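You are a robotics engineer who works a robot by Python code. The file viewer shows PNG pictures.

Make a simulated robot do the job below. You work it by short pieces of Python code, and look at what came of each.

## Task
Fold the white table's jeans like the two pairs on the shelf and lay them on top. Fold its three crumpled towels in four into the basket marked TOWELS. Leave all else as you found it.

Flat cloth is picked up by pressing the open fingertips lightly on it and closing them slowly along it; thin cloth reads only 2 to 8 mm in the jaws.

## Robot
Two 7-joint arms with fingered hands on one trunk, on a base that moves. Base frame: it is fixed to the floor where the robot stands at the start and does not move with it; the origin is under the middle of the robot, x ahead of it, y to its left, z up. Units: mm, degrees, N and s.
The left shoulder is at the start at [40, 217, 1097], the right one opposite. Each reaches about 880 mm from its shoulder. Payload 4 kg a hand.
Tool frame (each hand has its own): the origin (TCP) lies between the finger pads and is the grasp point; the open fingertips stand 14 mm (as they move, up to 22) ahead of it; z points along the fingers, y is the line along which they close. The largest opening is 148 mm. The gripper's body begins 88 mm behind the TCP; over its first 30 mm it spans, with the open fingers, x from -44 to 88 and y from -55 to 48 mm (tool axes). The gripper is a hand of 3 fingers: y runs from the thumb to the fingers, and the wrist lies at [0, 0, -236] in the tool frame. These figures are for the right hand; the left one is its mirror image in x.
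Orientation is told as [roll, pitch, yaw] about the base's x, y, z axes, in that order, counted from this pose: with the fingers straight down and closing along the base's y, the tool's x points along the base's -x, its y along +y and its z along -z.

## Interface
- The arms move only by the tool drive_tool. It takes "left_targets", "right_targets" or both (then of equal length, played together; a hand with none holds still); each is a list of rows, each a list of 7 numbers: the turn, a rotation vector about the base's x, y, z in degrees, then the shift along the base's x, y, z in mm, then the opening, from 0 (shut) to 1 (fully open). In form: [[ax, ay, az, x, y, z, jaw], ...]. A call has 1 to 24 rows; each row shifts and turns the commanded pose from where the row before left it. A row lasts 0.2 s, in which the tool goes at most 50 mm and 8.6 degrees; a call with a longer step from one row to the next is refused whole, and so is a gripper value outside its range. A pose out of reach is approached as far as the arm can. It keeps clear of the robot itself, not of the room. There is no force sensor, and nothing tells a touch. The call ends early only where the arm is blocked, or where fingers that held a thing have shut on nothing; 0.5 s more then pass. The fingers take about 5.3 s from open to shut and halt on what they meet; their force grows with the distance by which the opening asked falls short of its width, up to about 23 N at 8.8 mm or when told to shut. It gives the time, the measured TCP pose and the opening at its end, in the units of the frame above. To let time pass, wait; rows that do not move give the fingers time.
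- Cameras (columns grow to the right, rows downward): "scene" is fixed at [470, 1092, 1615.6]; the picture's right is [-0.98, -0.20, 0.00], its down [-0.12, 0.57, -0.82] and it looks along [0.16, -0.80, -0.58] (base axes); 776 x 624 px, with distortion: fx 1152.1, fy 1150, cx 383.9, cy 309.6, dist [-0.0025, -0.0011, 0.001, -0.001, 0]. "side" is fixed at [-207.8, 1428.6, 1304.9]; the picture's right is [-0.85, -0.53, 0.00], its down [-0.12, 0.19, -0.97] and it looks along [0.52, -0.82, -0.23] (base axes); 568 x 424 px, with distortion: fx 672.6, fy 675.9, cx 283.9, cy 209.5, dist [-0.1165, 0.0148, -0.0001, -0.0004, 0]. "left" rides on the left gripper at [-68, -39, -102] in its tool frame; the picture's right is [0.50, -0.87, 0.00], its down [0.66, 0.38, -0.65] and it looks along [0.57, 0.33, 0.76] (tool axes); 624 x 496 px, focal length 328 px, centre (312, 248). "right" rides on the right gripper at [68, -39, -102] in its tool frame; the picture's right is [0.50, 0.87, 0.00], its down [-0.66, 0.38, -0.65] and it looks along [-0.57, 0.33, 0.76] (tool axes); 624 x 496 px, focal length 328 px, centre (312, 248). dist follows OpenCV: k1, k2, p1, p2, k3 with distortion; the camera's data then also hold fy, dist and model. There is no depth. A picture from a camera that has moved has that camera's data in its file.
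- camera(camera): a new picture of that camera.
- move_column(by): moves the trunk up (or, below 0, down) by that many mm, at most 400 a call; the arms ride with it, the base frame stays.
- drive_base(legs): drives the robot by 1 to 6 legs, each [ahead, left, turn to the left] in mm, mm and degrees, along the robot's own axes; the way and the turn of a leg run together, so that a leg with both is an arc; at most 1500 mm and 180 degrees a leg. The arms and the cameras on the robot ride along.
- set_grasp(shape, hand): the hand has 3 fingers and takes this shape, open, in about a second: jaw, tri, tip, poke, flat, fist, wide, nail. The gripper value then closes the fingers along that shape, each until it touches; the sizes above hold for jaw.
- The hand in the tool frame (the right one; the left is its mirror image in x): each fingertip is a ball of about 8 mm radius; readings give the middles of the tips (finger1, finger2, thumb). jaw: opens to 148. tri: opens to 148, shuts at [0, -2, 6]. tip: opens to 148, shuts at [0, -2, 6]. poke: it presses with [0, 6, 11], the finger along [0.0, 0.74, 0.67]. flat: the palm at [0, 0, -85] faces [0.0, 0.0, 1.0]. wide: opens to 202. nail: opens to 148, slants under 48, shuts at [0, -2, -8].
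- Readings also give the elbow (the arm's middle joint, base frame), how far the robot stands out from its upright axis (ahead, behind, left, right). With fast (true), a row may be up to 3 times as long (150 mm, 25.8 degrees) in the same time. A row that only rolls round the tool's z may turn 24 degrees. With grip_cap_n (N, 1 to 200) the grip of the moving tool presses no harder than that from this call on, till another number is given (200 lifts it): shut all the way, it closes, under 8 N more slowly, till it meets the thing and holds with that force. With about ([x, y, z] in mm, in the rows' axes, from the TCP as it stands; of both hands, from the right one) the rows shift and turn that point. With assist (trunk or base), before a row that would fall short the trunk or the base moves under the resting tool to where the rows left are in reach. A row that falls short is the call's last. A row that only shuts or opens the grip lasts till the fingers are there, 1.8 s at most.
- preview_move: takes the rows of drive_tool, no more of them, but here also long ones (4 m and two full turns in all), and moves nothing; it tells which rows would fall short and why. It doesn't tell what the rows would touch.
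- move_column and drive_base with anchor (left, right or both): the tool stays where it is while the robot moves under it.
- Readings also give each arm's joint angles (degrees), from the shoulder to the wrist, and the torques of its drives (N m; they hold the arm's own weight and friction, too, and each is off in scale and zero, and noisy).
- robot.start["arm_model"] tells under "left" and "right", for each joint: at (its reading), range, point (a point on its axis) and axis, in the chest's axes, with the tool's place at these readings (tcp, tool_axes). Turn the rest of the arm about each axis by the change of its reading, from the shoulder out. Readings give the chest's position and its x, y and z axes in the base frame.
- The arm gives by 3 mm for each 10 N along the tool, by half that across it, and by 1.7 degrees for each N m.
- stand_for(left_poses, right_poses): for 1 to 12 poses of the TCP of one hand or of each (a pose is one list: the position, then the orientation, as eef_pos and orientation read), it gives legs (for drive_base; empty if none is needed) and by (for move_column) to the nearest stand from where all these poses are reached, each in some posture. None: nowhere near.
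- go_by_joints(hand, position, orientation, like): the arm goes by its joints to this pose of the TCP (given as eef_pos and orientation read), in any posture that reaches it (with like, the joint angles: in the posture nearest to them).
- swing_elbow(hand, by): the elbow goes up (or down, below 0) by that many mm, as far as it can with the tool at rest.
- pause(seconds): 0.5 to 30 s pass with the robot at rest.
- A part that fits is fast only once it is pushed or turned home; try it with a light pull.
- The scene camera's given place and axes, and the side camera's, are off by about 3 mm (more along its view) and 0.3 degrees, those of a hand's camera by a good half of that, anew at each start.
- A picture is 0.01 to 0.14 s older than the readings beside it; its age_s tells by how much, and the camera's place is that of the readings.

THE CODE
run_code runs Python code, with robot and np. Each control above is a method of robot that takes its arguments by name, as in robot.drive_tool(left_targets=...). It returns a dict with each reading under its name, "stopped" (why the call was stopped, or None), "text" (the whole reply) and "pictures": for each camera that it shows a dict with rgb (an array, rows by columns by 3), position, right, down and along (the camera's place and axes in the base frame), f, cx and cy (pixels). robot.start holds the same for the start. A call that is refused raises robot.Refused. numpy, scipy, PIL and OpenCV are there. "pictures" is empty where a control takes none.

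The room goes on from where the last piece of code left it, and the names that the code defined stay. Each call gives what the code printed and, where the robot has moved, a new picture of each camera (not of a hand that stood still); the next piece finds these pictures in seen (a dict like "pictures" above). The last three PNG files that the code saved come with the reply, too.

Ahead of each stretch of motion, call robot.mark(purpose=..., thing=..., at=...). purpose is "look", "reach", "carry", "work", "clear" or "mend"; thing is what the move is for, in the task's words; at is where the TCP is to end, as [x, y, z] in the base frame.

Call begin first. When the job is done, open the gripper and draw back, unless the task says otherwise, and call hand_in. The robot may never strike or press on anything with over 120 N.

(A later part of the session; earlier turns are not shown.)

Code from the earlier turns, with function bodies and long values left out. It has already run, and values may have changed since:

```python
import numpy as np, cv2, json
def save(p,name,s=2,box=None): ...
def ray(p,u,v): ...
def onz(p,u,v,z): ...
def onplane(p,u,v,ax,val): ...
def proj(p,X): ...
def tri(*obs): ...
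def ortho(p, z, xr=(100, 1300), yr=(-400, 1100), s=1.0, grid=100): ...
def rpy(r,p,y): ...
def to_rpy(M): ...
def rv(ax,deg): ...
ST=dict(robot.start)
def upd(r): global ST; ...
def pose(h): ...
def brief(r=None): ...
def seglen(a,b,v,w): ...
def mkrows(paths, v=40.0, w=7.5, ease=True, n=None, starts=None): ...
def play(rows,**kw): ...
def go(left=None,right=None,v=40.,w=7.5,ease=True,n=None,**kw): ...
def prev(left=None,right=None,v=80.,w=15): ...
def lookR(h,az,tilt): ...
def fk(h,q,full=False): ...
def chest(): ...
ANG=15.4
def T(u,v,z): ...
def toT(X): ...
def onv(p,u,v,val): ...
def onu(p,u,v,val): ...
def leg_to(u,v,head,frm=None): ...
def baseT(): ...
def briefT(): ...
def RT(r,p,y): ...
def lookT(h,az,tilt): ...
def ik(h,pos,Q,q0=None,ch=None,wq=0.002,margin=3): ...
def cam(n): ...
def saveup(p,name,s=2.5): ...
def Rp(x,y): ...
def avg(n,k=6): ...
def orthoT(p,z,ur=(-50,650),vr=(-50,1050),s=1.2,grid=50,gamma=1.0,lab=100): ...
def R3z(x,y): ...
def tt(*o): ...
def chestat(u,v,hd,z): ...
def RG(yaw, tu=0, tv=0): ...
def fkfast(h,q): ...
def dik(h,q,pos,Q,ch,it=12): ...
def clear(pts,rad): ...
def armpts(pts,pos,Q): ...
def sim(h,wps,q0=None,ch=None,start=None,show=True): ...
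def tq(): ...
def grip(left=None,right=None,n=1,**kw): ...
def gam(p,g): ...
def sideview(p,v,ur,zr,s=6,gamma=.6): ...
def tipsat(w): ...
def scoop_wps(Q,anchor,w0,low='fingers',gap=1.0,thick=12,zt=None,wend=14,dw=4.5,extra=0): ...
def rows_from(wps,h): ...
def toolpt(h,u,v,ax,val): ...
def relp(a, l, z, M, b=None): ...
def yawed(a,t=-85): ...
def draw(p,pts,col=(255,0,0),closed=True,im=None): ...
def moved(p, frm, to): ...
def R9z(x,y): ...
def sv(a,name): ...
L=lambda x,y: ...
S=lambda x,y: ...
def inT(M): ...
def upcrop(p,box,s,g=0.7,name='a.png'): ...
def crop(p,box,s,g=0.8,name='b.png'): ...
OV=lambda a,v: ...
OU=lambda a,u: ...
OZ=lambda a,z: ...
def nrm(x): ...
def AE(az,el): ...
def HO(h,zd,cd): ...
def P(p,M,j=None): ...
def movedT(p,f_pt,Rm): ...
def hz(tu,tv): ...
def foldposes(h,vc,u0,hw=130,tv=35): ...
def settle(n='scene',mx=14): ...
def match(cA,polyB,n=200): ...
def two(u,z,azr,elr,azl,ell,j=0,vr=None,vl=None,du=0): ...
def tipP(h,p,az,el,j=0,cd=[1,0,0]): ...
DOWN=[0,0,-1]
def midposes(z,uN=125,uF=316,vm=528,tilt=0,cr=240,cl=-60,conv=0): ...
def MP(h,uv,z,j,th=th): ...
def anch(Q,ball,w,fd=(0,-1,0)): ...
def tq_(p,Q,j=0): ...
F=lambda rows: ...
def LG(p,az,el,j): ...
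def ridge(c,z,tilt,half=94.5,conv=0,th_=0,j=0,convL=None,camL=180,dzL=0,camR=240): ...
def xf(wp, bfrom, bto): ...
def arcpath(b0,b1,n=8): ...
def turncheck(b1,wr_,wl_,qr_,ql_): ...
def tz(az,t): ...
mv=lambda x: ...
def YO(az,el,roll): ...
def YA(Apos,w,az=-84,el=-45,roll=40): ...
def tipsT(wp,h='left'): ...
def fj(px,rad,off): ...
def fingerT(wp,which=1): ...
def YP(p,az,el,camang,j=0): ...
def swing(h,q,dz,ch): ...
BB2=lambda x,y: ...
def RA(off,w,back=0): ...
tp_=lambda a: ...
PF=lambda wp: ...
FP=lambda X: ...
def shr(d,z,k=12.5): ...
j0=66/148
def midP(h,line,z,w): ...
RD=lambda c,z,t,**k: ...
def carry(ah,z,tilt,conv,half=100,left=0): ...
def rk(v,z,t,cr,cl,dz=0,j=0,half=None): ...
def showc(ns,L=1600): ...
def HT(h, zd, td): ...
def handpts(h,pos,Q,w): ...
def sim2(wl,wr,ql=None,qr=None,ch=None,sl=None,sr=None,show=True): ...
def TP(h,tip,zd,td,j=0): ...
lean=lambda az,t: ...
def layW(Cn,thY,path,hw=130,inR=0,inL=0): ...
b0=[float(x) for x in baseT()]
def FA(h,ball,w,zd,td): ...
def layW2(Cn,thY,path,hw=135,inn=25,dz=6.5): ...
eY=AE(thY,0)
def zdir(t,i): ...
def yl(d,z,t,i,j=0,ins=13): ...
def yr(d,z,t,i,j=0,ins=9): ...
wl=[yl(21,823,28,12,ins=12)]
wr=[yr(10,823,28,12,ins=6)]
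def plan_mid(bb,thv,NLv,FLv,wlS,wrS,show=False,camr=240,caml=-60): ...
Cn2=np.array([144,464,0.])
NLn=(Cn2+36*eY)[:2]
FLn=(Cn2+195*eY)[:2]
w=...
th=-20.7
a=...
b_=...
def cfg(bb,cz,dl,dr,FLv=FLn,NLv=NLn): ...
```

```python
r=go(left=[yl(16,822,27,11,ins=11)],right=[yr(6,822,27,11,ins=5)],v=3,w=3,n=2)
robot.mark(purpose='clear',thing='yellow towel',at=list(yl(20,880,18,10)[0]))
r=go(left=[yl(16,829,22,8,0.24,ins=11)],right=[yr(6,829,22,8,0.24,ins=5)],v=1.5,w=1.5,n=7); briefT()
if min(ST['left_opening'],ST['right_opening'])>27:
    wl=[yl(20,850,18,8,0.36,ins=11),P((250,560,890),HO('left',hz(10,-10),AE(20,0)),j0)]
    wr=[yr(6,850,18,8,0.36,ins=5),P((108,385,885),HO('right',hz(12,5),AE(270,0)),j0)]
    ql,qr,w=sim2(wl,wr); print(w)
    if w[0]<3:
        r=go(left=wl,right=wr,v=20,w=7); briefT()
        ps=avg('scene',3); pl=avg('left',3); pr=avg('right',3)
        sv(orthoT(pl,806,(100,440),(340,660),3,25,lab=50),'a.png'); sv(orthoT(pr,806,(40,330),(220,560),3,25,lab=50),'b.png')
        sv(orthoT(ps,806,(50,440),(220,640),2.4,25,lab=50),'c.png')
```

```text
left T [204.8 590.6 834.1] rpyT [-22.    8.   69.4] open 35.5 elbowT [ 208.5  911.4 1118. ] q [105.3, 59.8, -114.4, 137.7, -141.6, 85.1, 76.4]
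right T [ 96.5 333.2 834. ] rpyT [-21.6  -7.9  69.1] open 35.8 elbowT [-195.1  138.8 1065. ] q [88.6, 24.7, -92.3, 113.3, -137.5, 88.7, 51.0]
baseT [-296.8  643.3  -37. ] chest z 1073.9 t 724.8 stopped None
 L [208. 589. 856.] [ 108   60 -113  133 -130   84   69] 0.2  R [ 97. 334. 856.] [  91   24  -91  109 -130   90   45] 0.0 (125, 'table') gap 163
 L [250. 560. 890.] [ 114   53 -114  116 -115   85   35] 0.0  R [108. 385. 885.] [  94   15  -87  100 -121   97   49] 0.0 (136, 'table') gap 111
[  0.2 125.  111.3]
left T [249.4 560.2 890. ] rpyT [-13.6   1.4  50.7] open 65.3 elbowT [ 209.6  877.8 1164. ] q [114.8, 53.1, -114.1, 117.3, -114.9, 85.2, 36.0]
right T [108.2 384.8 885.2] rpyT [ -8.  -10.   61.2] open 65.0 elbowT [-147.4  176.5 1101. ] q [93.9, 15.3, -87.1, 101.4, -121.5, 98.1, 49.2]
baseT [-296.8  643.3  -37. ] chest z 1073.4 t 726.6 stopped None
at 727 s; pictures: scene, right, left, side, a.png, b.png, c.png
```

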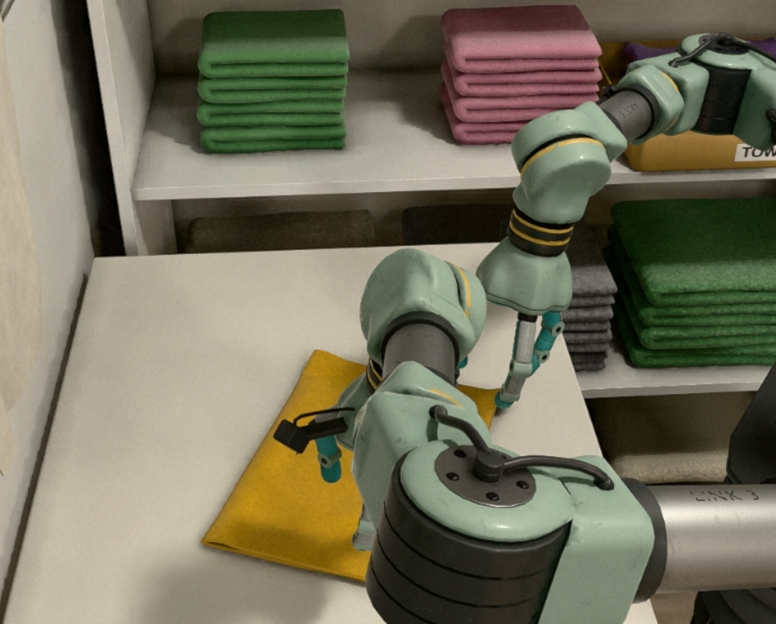

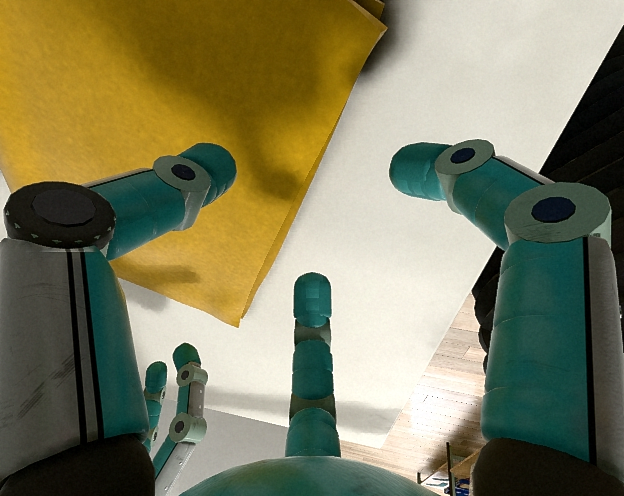

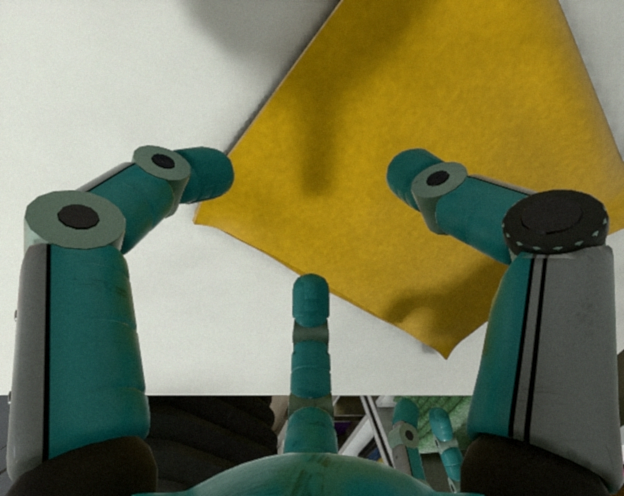

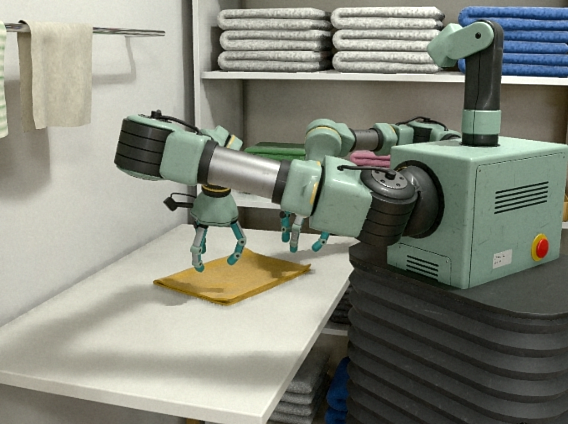

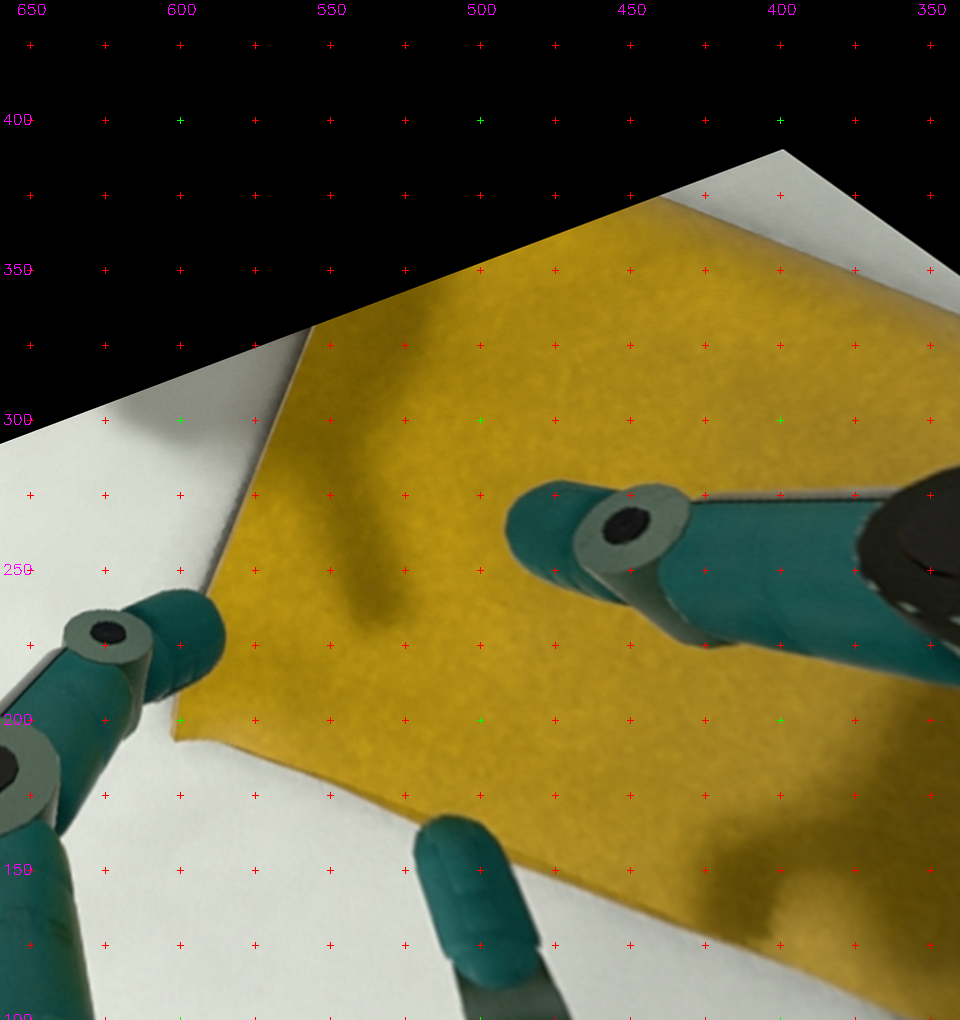

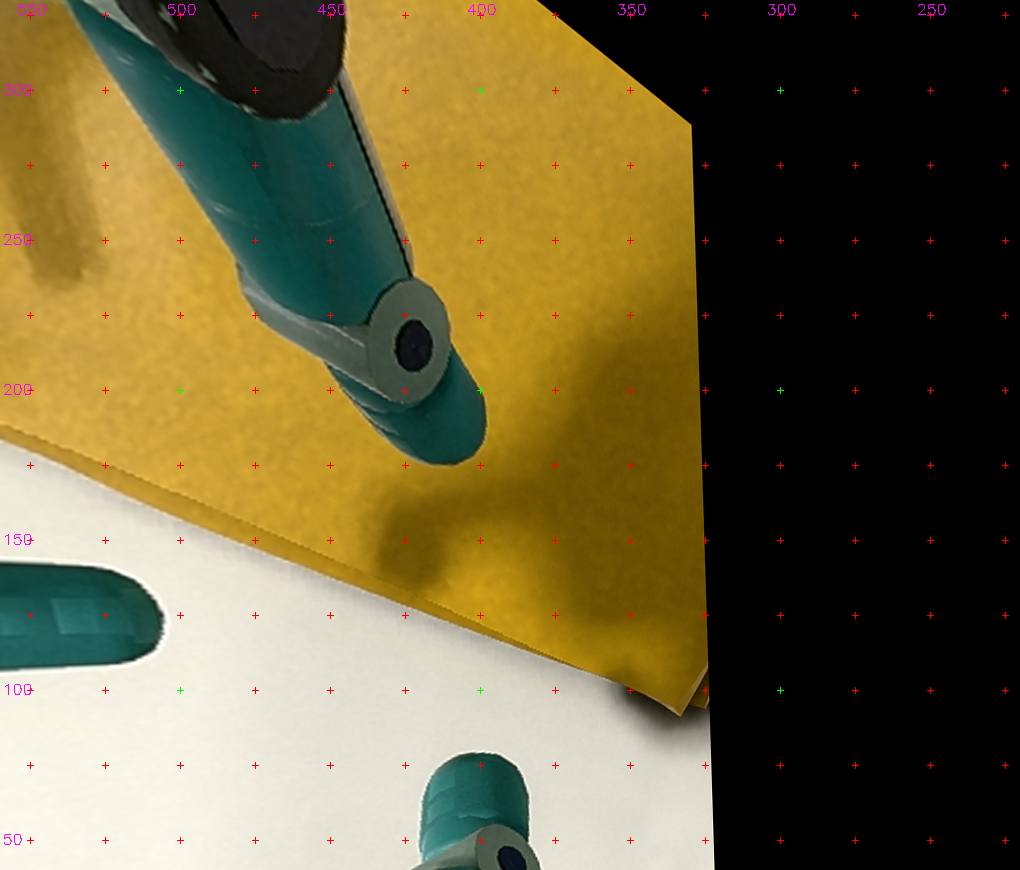

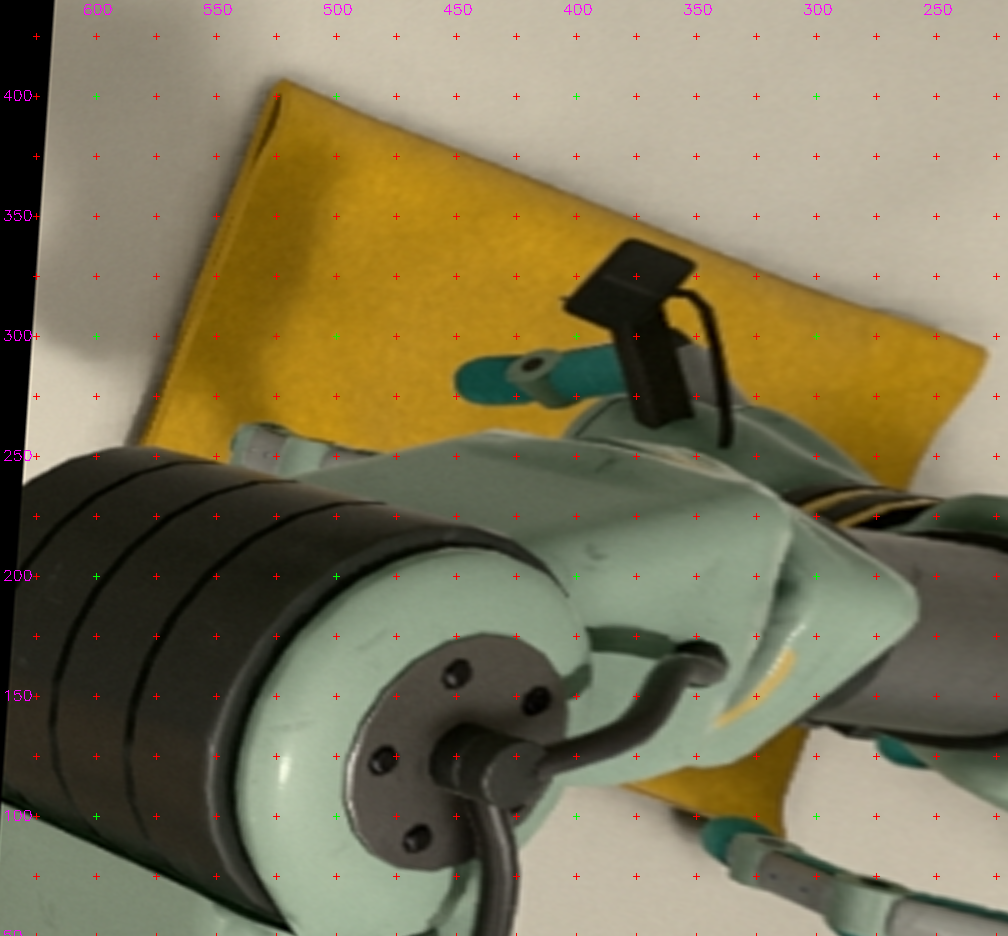

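```python
th=-20.9; eu=AE(th,0); N0=np.array([142,465,0.]); NL=(N0+34*eu)[:2]; FL=(N0+197*eu)[:2]; print(NL,FL)
b0=[float(x) for x in baseT()]; b1=(-287,622,-44.5); pR=pose('right'); pL=pose('left')
qr=np.array(ST['right_joint angles']); ql=np.array(ST['left_joint angles'])
lg=turncheck(b1,(pR[0],pR[1],0),(pL[0],pL[1],0),qr,ql); print(lg)
sR=xf((pR[0],pR[1],0),b0,b1); sL=xf((pL[0],pL[1],0),b0,b1); print(toT(sR[0]),toT(sL[0]))
ch=chestat(*b1,1074)
wl=[P((315,410,882),HO('left',hz(3,-2),AE(-60,0)),j0),midP('left',FL,850,66),midP('left',FL,817.5,66)]
wr=[P((130,440,872),HO('right',hz(3,3),AE(232,0)),j0),midP('right',NL,848,66),midP('right',NL,817.5,66)]
ql1,qr1,w=sim2(wl,wr,ql,qr,ch=ch,sl=sL,sr=sR); print(w)
cmid=(NL+FL)/2; hf=np.linalg.norm(FL-NL)/2+8; b=list(b1); hd=b1[2]; H=hf-2.5
W=[RD(cmid,850,0,half=hf,th_=th), RD(cmid+[-8,0],930,3,half=hf-1.5,th_=th,conv=3), RD(cmid+[-28,-5],1000,10,half=H,th_=th,conv=6),RD((150,370),1050,25,half=H,conv=9,th_=15),carry(480,1100,42,11,half=H)]
ql2,qr2,w=sim2([x[1] for x in W],[x[0] for x in W],ql1,qr1,ch=ch,sl=wl[-1],sr=wr[-1]); print(w,H)
```

```text
[173.8 452.9] [326.  394.7]
[-297.  643.  -37.] [(158, 'table'), (163, 'table')]
[-295.  641.  -38.] [(158, 'table'), (163, 'table')]
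[-294.  638.  -39.] [(158, 'table'), (163, 'table')]
[-293.  635.  -40.] [(158, 'table'), (163, 'table')]
[-292.  633.  -41.] [(158, 'table'), (163, 'table')]
[-290.  630.  -42.] [(158, 'table'), (163, 'table')]
[-289.  627.  -43.] [(158, 'table'), (163, 'table')]
[-288.  625.  -44.] [(158, 'table'), (163, 'table')]
[-287.  622.  -44.] [(158, 'table'), (163, 'table')]
[21.37127490868784, -9.748759278760769, -7.5]
[ 80.8 312.8 885.2] [243.7 468.3 890. ]
 L [315. 410. 882.] [ 111   36 -121   81  -98   87  -63] 0.0  R [130. 440. 872.] [  92   -9  -87   80 -123  108   78] 0.0 (148, 'table') gap 58
 L [345. 387. 850.] [ 105   29 -122   62  -93   90  -97] 0.0  R [155. 460. 848.] [  91  -17  -89   68 -125  110   86] 0.0 (124, 'table') gap 28
 L [345. 387. 818.] [ 101   29 -122   62  -93   86  -95] 0.0  R [155. 460. 818.] [  87  -17  -91   68 -127  108   87] 0.0 (94, 'table') gap 29
[ 0. 94. 28.]
 L [334. 392. 850.] [ 106   31 -122   67  -94   89  -93] 0.0  R [166. 456. 850.] [  91  -19  -90   63 -124  110   83] 0.0 (110, 'table') gap 14
 L [324. 392. 930.] [ 113   31 -121   64  -90   99 -101] 0.0  R [160. 455. 930.] [ 101  -19  -87   66 -123  116   82] 0.0 (153, 'table') gap 18
 L [ 303.  388. 1000.] [ 118   32 -119   63  -85  105 -106] 0.0  R [ 141.  450. 1000.] [ 112  -19  -88   67 -121  123   79] 0.0 (199, 'wall') gap 26
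 L [ 234.  393. 1050.] [ 125   48 -109   97  -87   82  -39] 0.0  R [  66.  347. 1050.] [ 121    3  -89  101 -123  116   57] 0.0 (202, 'up1') gap 59
 L [ 116.  348. 1100.] [ 136   35 -106  125 -116   78   37] 0.1  R [  -6.  224. 1100.] [ 122   36  -87  125 -127   97   28] 0.0 (96, 'up1') gap 105
[ 0.1 96.  14.5] 87.0
at 727 s; pictures: none, as the robot has not moved
```

```python
robot.mark(purpose='reach',thing='middle of the yellow towel',at=list(wl[-1][0]))
upd(robot.drive_base(legs=[leg_to(b1[0],b1[1],ANG+b1[2])])); briefT()
ql1,qr1,w=sim2(wl,wr,show=False); print(w)
if w[0]<3 and w[1]>25 and w[2]>10:
    r=go(left=wl[:2],right=wr[:2],v=30,w=7.5); briefT()
    pr=avg('right',3); pl=avg('left',3); ps=avg('scene',3)
    sv(orthoT(pr,807,(60,300),(300,620),3,25,lab=50),'b.png'); sv(orthoT(pl,810,(220,440),(210,560),3,25,lab=50),'a.png')
```

```text
left T [243.5 470.2 890.2] rpyT [-13.7   1.5  43.4] open 65.3 elbowT [ 244.7  790.4 1164. ] q [114.8, 53.2, -114.1, 117.5, -115.0, 85.2, 36.2]
right T [ 81.  314.8 885.2] rpyT [-8.  -9.9 53.9] open 65.3 elbowT [-199.   139.9 1100. ] q [93.9, 15.2, -87.1, 101.4, -121.6, 98.1, 49.3]
baseT [-286.   617.6  -43.9] chest z 1073.5 t 728.4 stopped None
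[ 0.  94.  30.4]
left T [344.8 385.9 850.1] rpyT [ -0.2  -0.1 -50.9] open 65.3 elbowT [ 234.8  641.7 1148. ] q [105.5, 30.4, -120.5, 65.8, -94.6, 89.9, -94.1]
right T [155.2 458.9 847.7] rpyT [-0.1  0.   9. ] open 65.3 elbowT [ -73.5  294.1 1083. ] q [91.5, -16.2, -89.5, 71.1, -124.7, 110.2, 88.5]
baseT [-285.9  617.7  -43.9] chest z 1073.5 t 731.7 stopped None
at 732 s; pictures: scene, right, left, side, b.png, a.png
```

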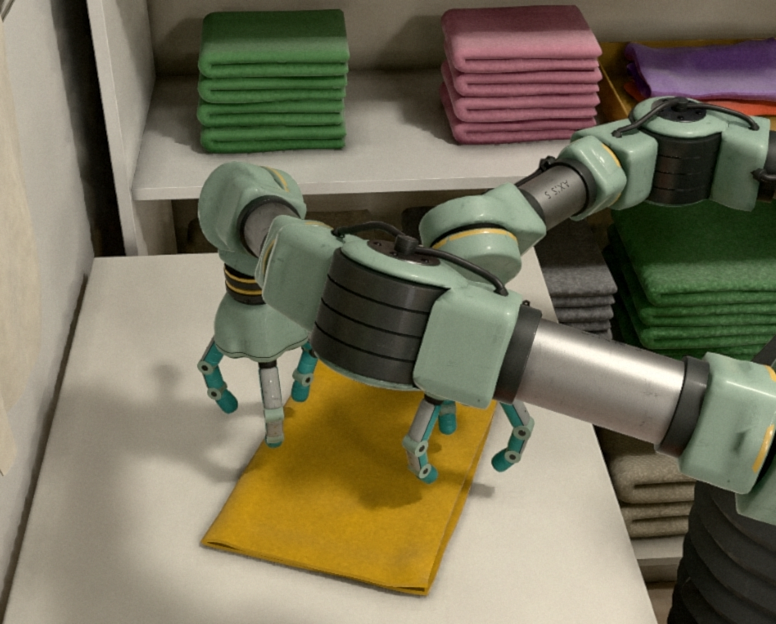

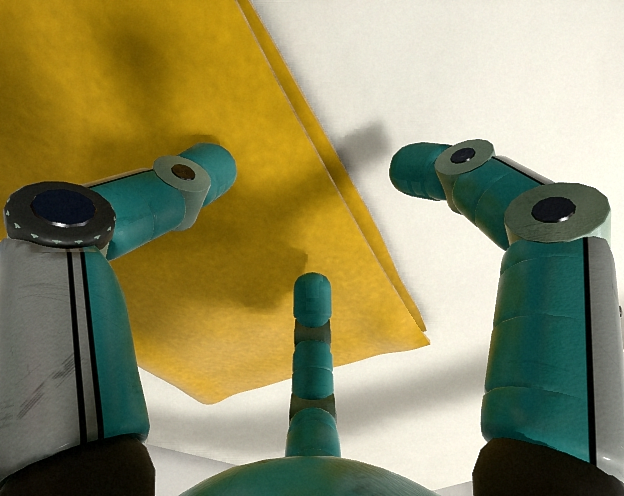

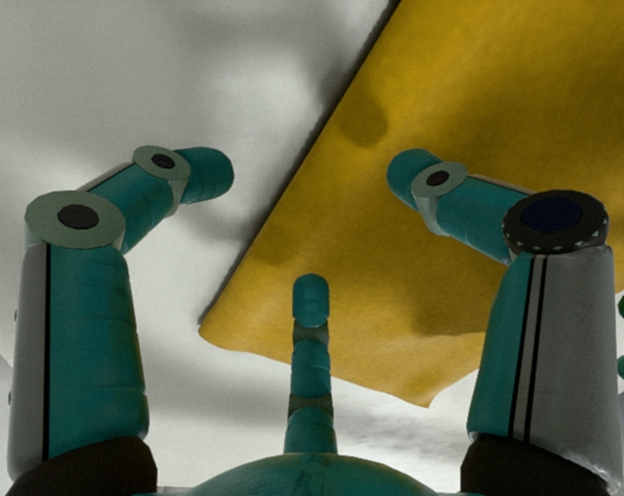

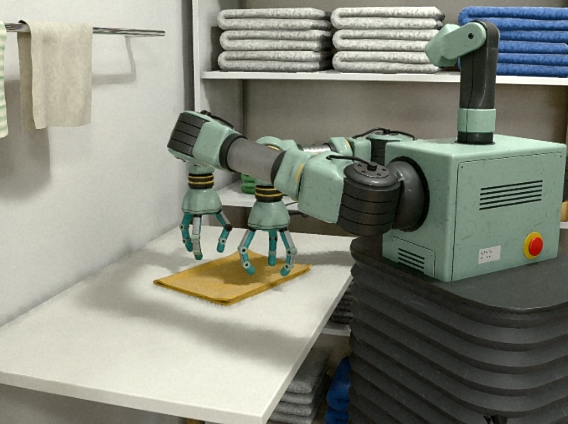

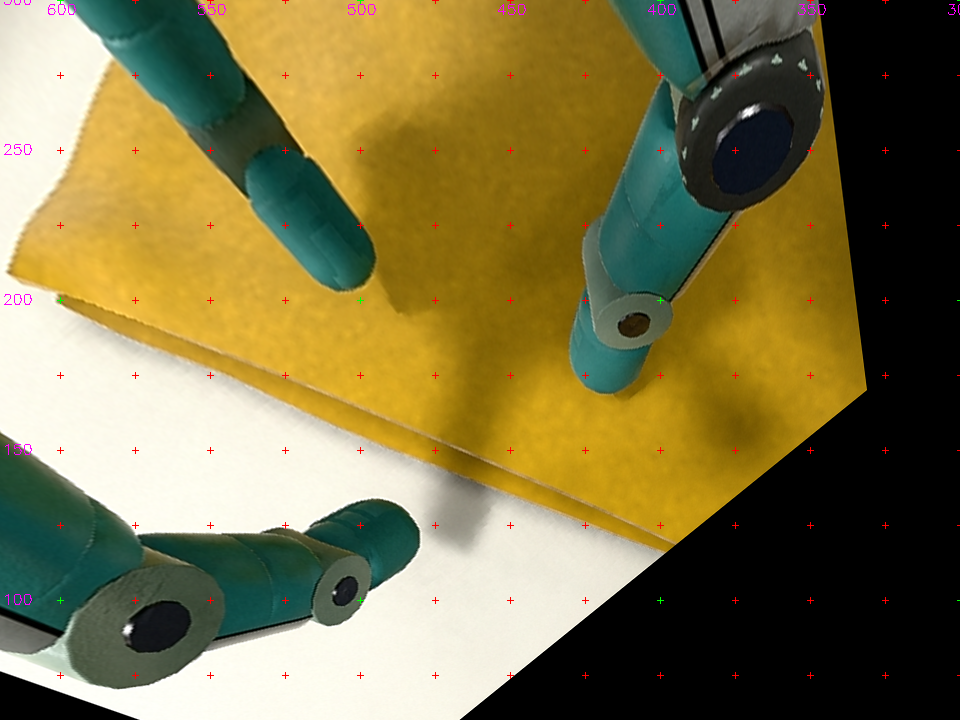

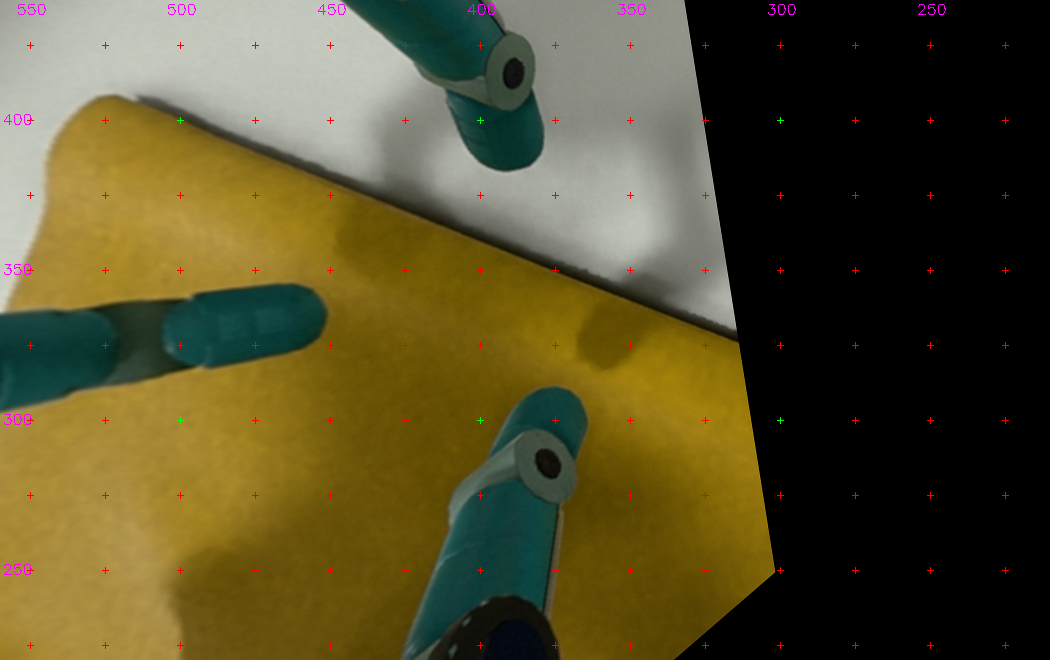

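```python
NL=np.array([175.5,452.2])
go(left=[midP('left',FL,817.0,66)],right=[midP('right',NL,817.0,66)],v=10,w=5)
robot.mark(purpose='work',thing='pinch the middle of the yellow towel',at=list(midP('right',NL,817,0)[0]))
ws=np.linspace(61,16,10)
upd(robot.drive_tool(left_targets=F(rows_from([midP('left',FL,817.0,w) for w in ws],'left')),right_targets=F(rows_from([midP('right',NL,817.0,w) for w in ws],'right'))))
grip(left=0.0,right=0.0,n=1)
briefT(); print(ST['left_fingertips'],ST['right_fingertips'])
pr=avg('right',4); A=crop(pr,(170,90,460,340),3.5,0.7,'a.png')
pl=avg('left',4); B=crop(pl,(170,90,460,340),3.5,0.7,'b.png')
```

```text
left T [334.4 391.5 817.2] rpyT [ -0.1  -0.3 -51.2] open 15.0 elbowT [ 239.6  647.6 1131. ] q [102.6, 31.8, -120.1, 69.8, -96.1, 85.5, -89.5]
right T [167.1 456.  817. ] rpyT [0.4 0.4 9.1] open 27.8 elbowT [ -69.7  304.4 1063. ] q [88.3, -18.1, -91.5, 65.3, -124.9, 107.3, 85.8]
baseT [-285.9  617.7  -43.9] chest z 1073.5 t 736.8 stopped None
[[-4.6, -8.6, 5.6], [4.4, -8.8, 4.3], [0.0, -20.0, -0.1]] [[9.6, 5.8, 0.4], [-10.8, 8.1, 1.9], [0.6, -14.4, 1.3]]
at 738 s; pictures: scene, right, left, side, a.png, b.png
```

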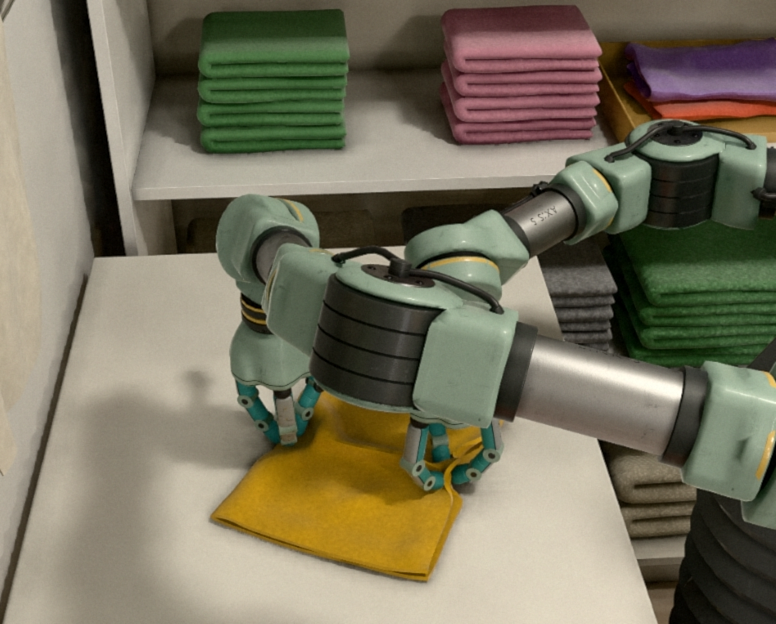

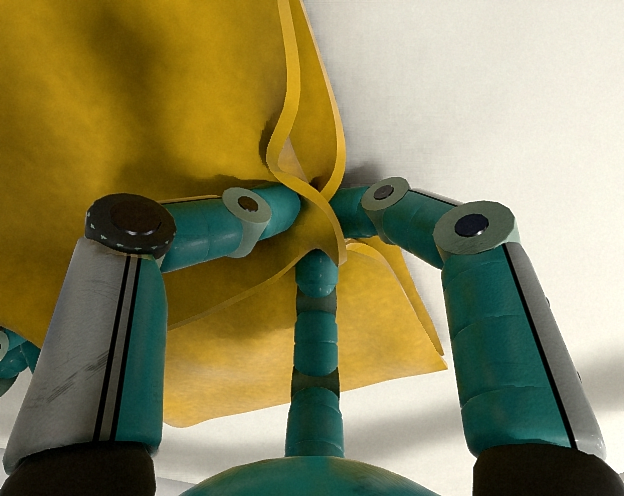

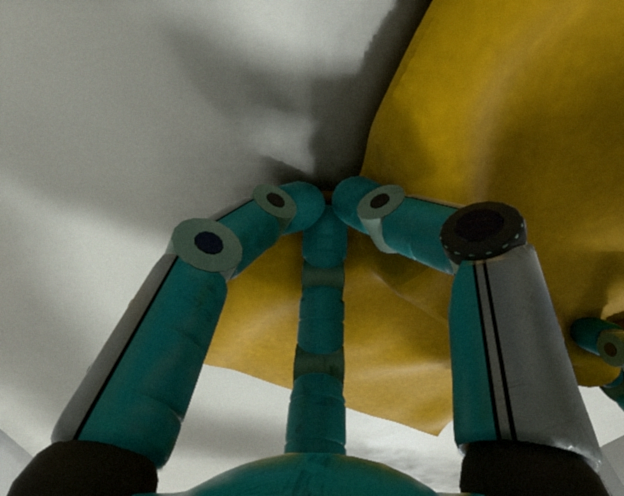

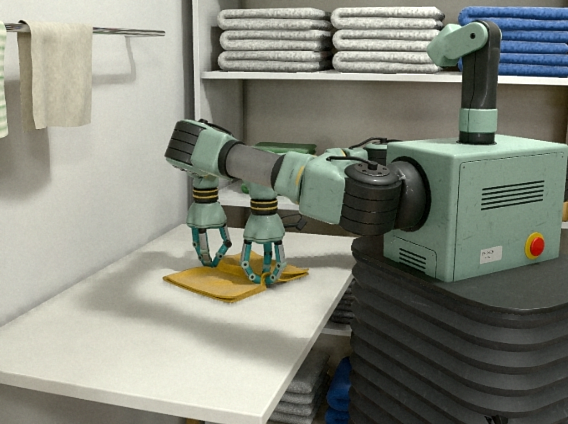

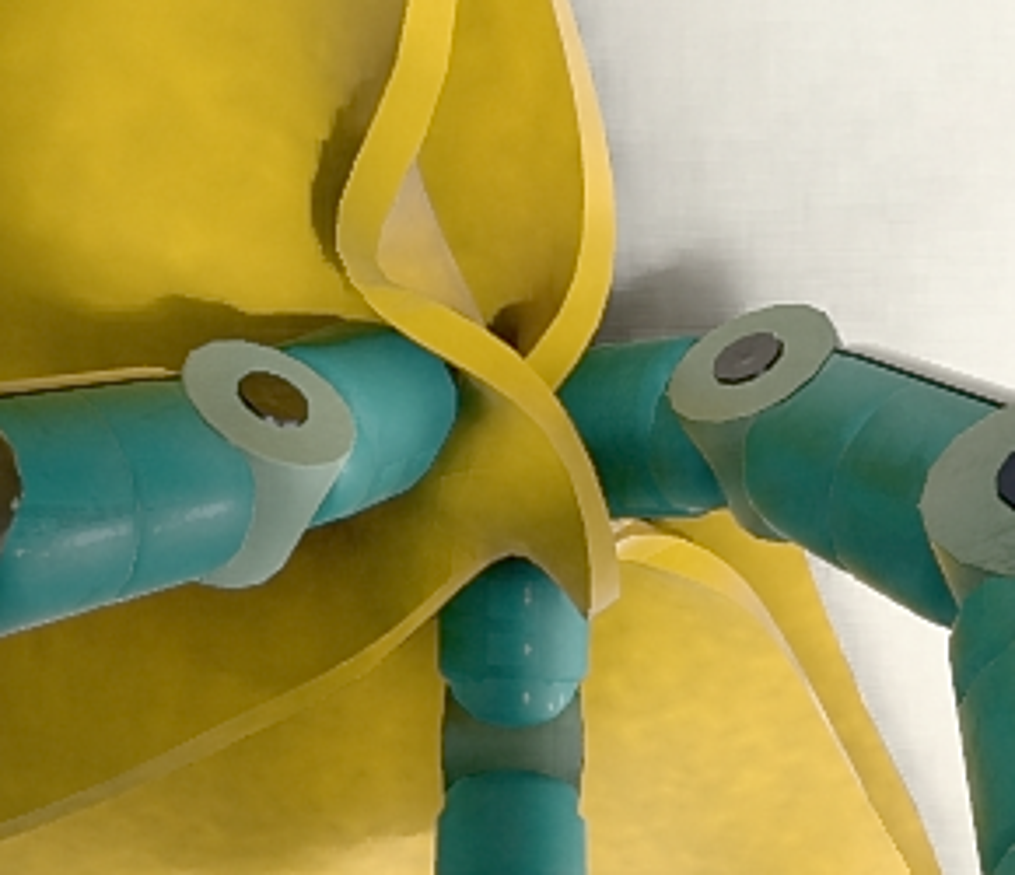

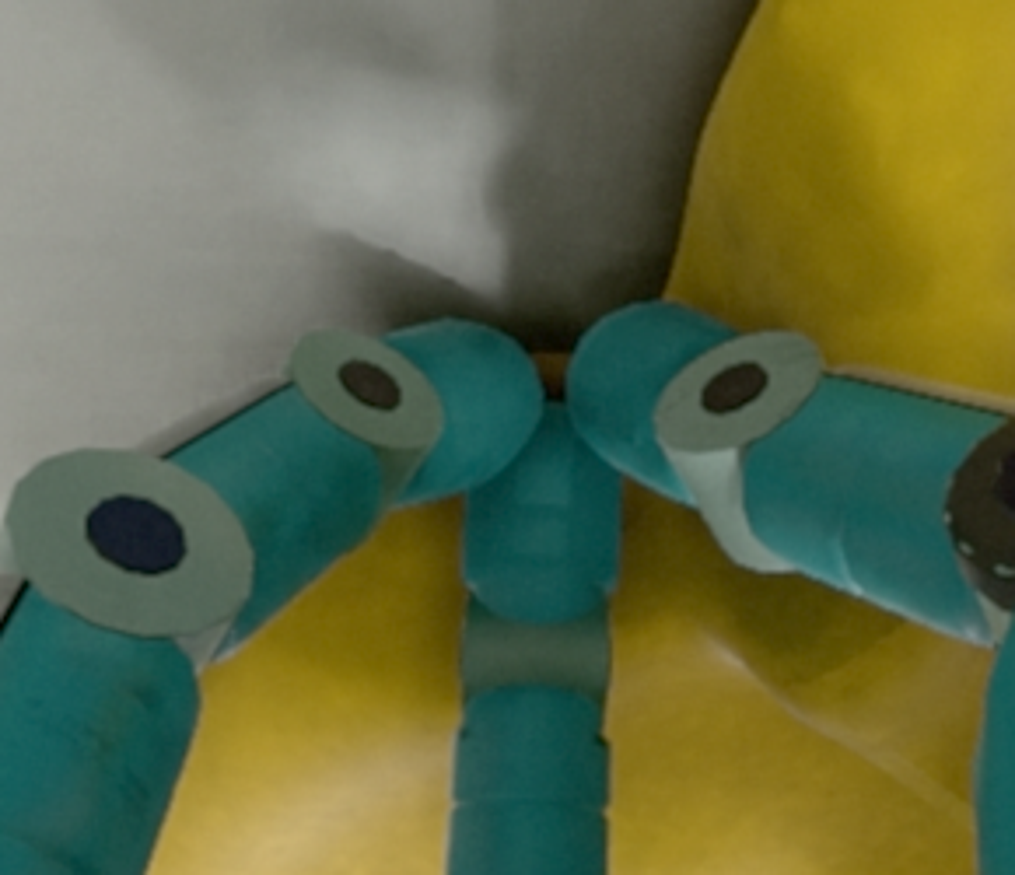

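```python
ps=avg('scene',5); pd=avg('side',8)
C=crop(ps,(190,340,530,600),3,0.8,'c.png'); D=crop(pd,(150,230,320,315),6,0.8,'b.png')
sv(orthoT(pl,810,(220,440),(260,580),3.2,25,gamma=0.7,lab=50),'a.png')
```

```text
at 738 s; pictures: c.png, b.png, a.png
```

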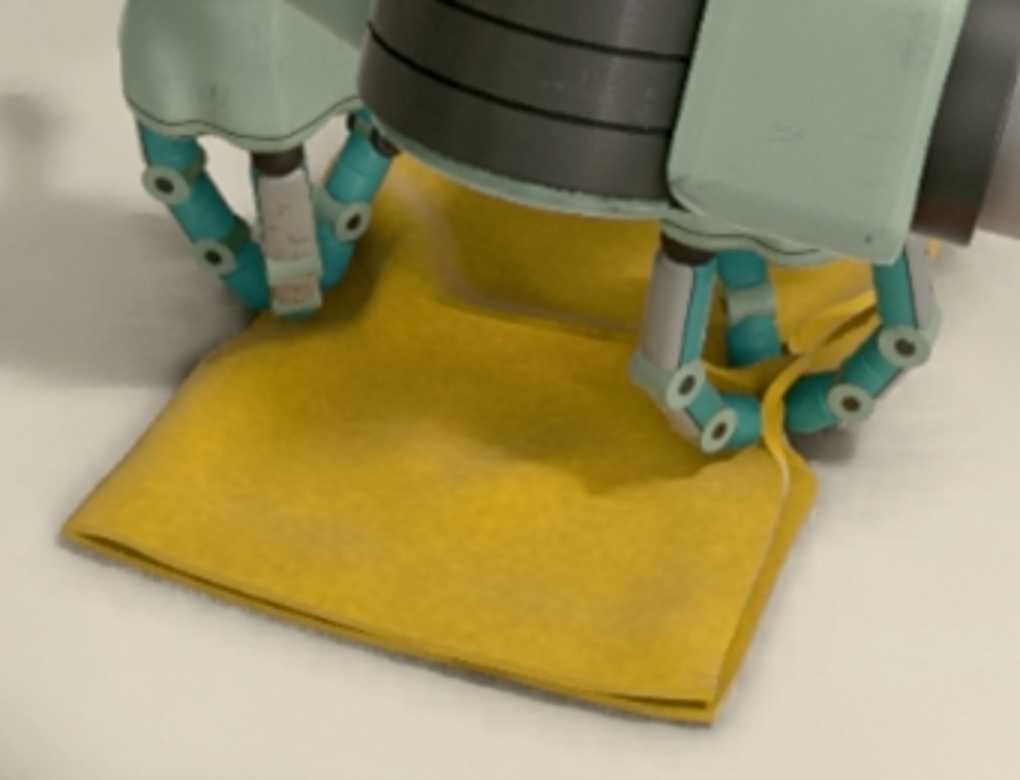

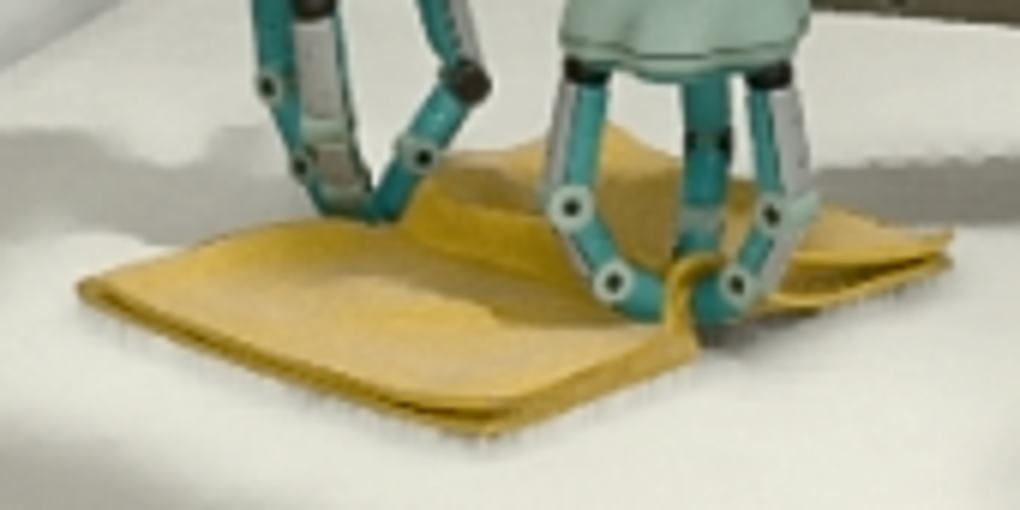

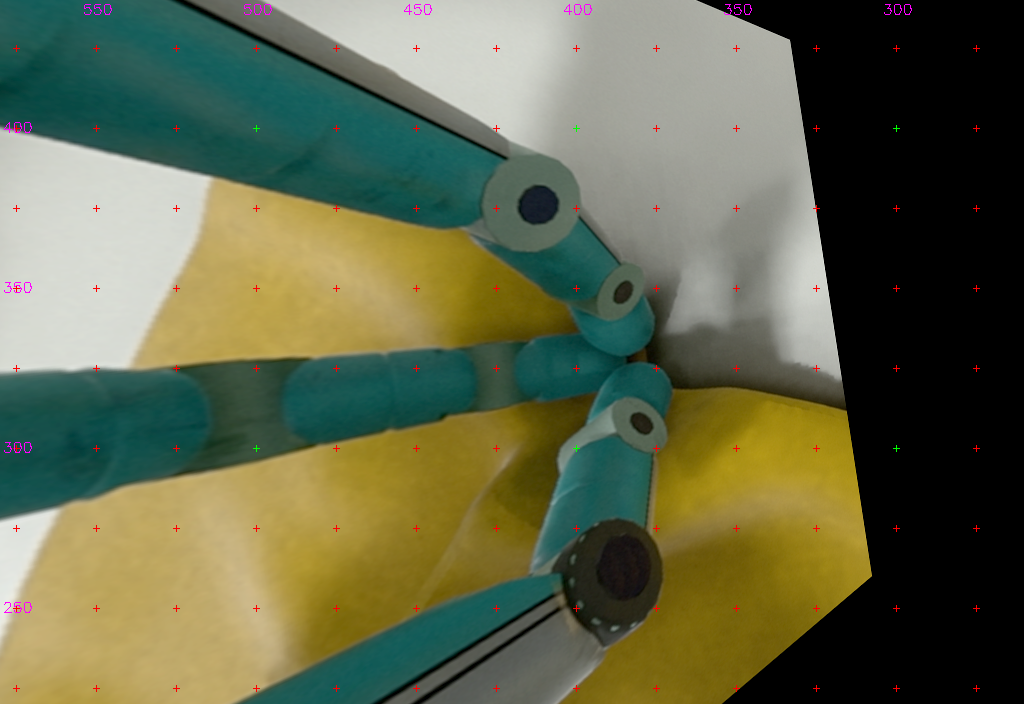

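```python
robot.mark(purpose='mend',thing='far end of the yellow towel\'s middle line',at=list(midP('left',FL,817,0)[0]))
p0=midP('left',FL,819,0); p1=midP('left',FL-6*eu[:2],846,60)
r=go(left=[(p0[0],p0[1],60/148),(p0[0]+[0,0,6],p0[1],60/148)],v=2,n=4)
r=go(left=[p1],v=6,n=5); briefT()
pl=avg('left',6); ps=avg('scene',5); pd=avg('side',8)
C=crop(ps,(190,340,530,600),3,0.8,'c.png'); D=crop(pd,(150,230,320,315),6,0.8,'b.png')
sv(orthoT(pl,810,(200,420),(250,570),3.2,25,gamma=0.7,lab=50),'a.png')
```

```text
left T [338.8 390.7 845.4] rpyT [  0.1   0.2 -50.7] open 22.4 elbowT [ 235.9  645.5 1146. ] q [105.4, 31.1, -120.5, 68.0, -95.3, 89.4, -92.2]
right T [167.3 455.9 817. ] rpyT [0.4 0.4 9.1] open 27.8 elbowT [ -69.7  304.4 1064. ] q [88.3, -18.0, -91.5, 65.4, -125.0, 107.3, 85.9]
baseT [-285.9  617.7  -43.9] chest z 1073.5 t 741.7 stopped None
at 742 s; pictures: scene, left, side, c.png, b.png, a.png
```

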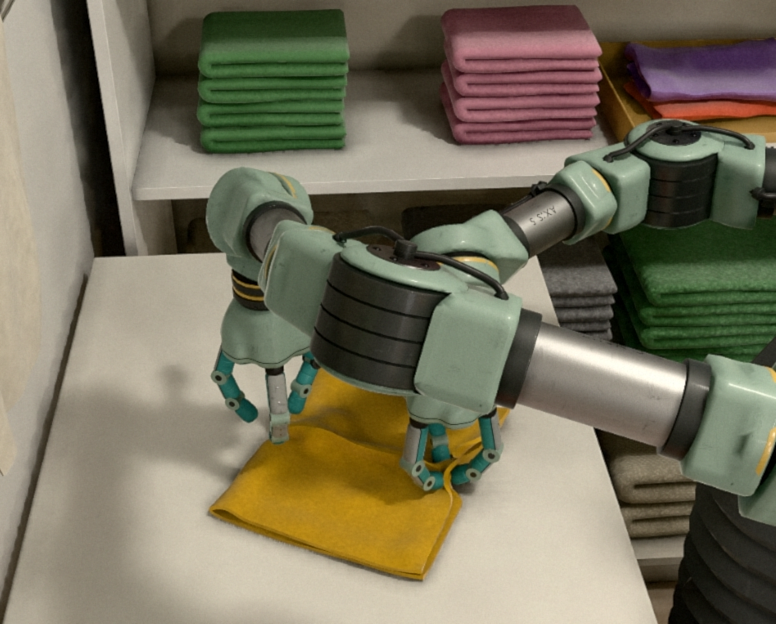

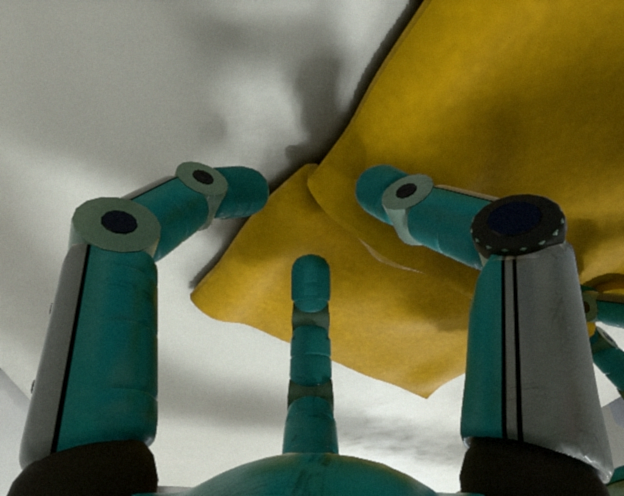

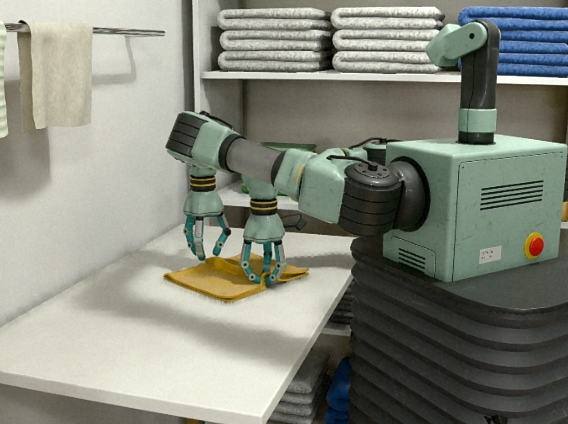

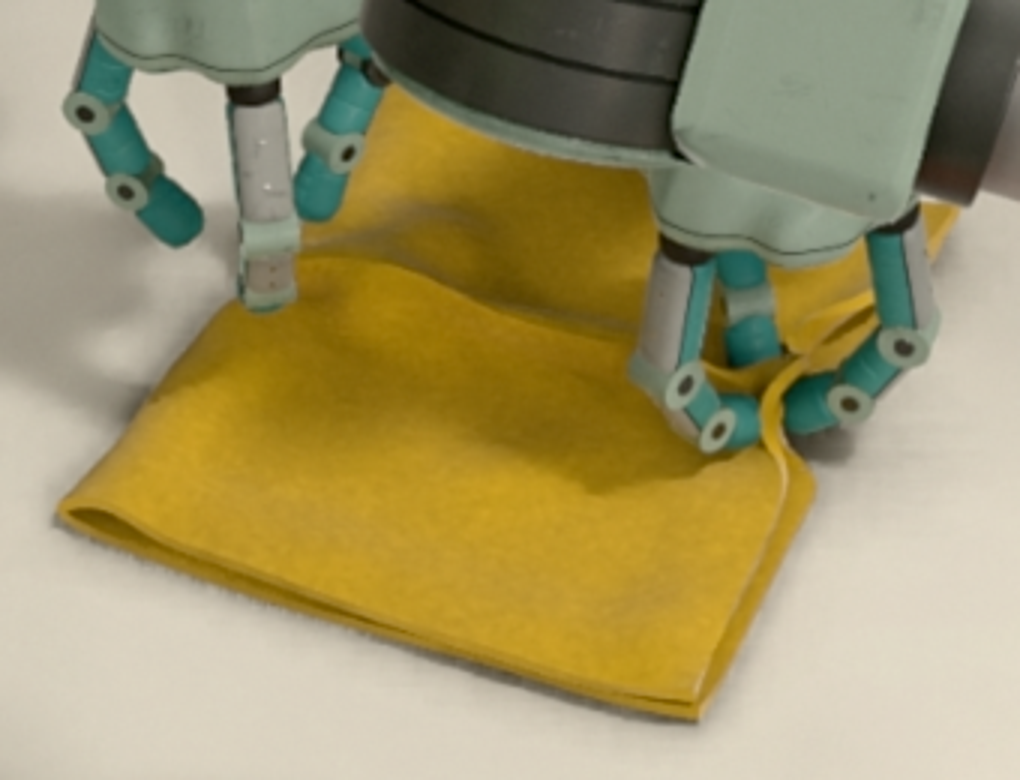

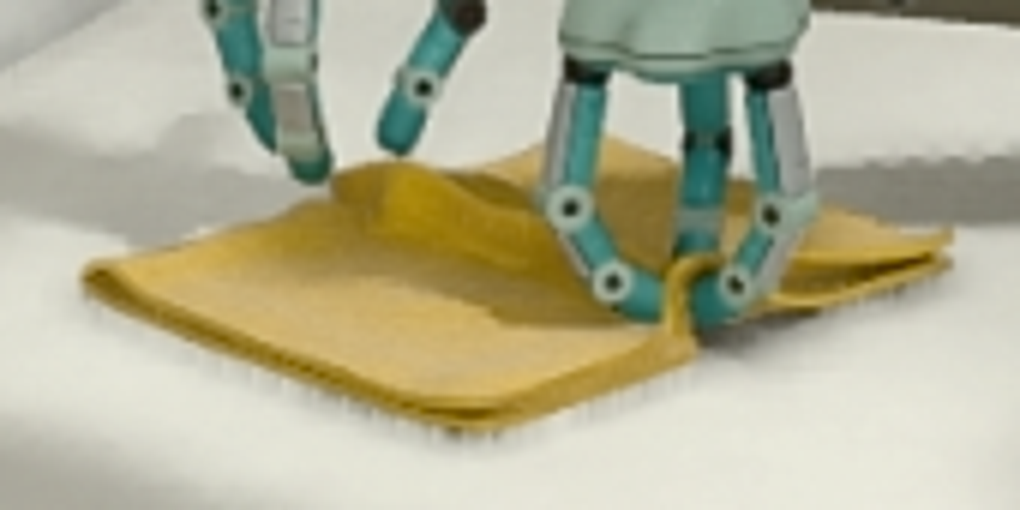

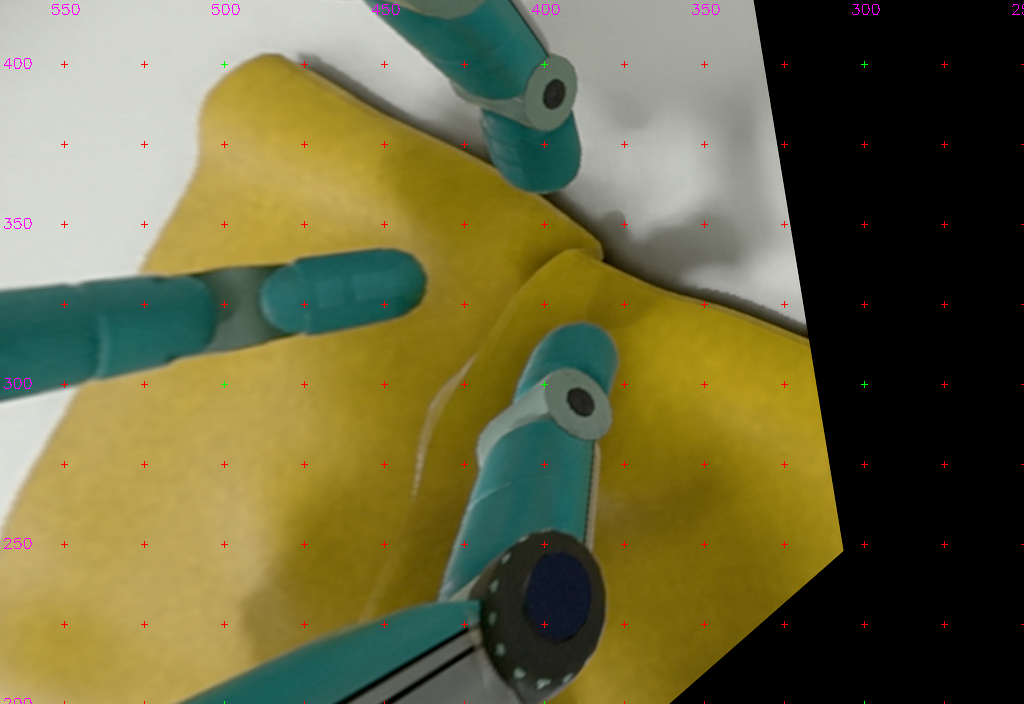

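```python
r=robot.camera(camera='left'); print({k:r[k] for k in r if 'open' in k or 'fingertips' in k})
pl=avg('left',10); A=crop(pl,(220,100,500,340),3.8,0.75,'a.png')
ps=avg('scene',6); C=crop(ps,(250,390,400,490),7,0.9,'c.png')
pd=avg('side',10); D=crop(pd,(180,240,260,290),13,0.9,'b.png')
```

```text
{}
at 742 s; pictures: a.png, c.png, b.png
```

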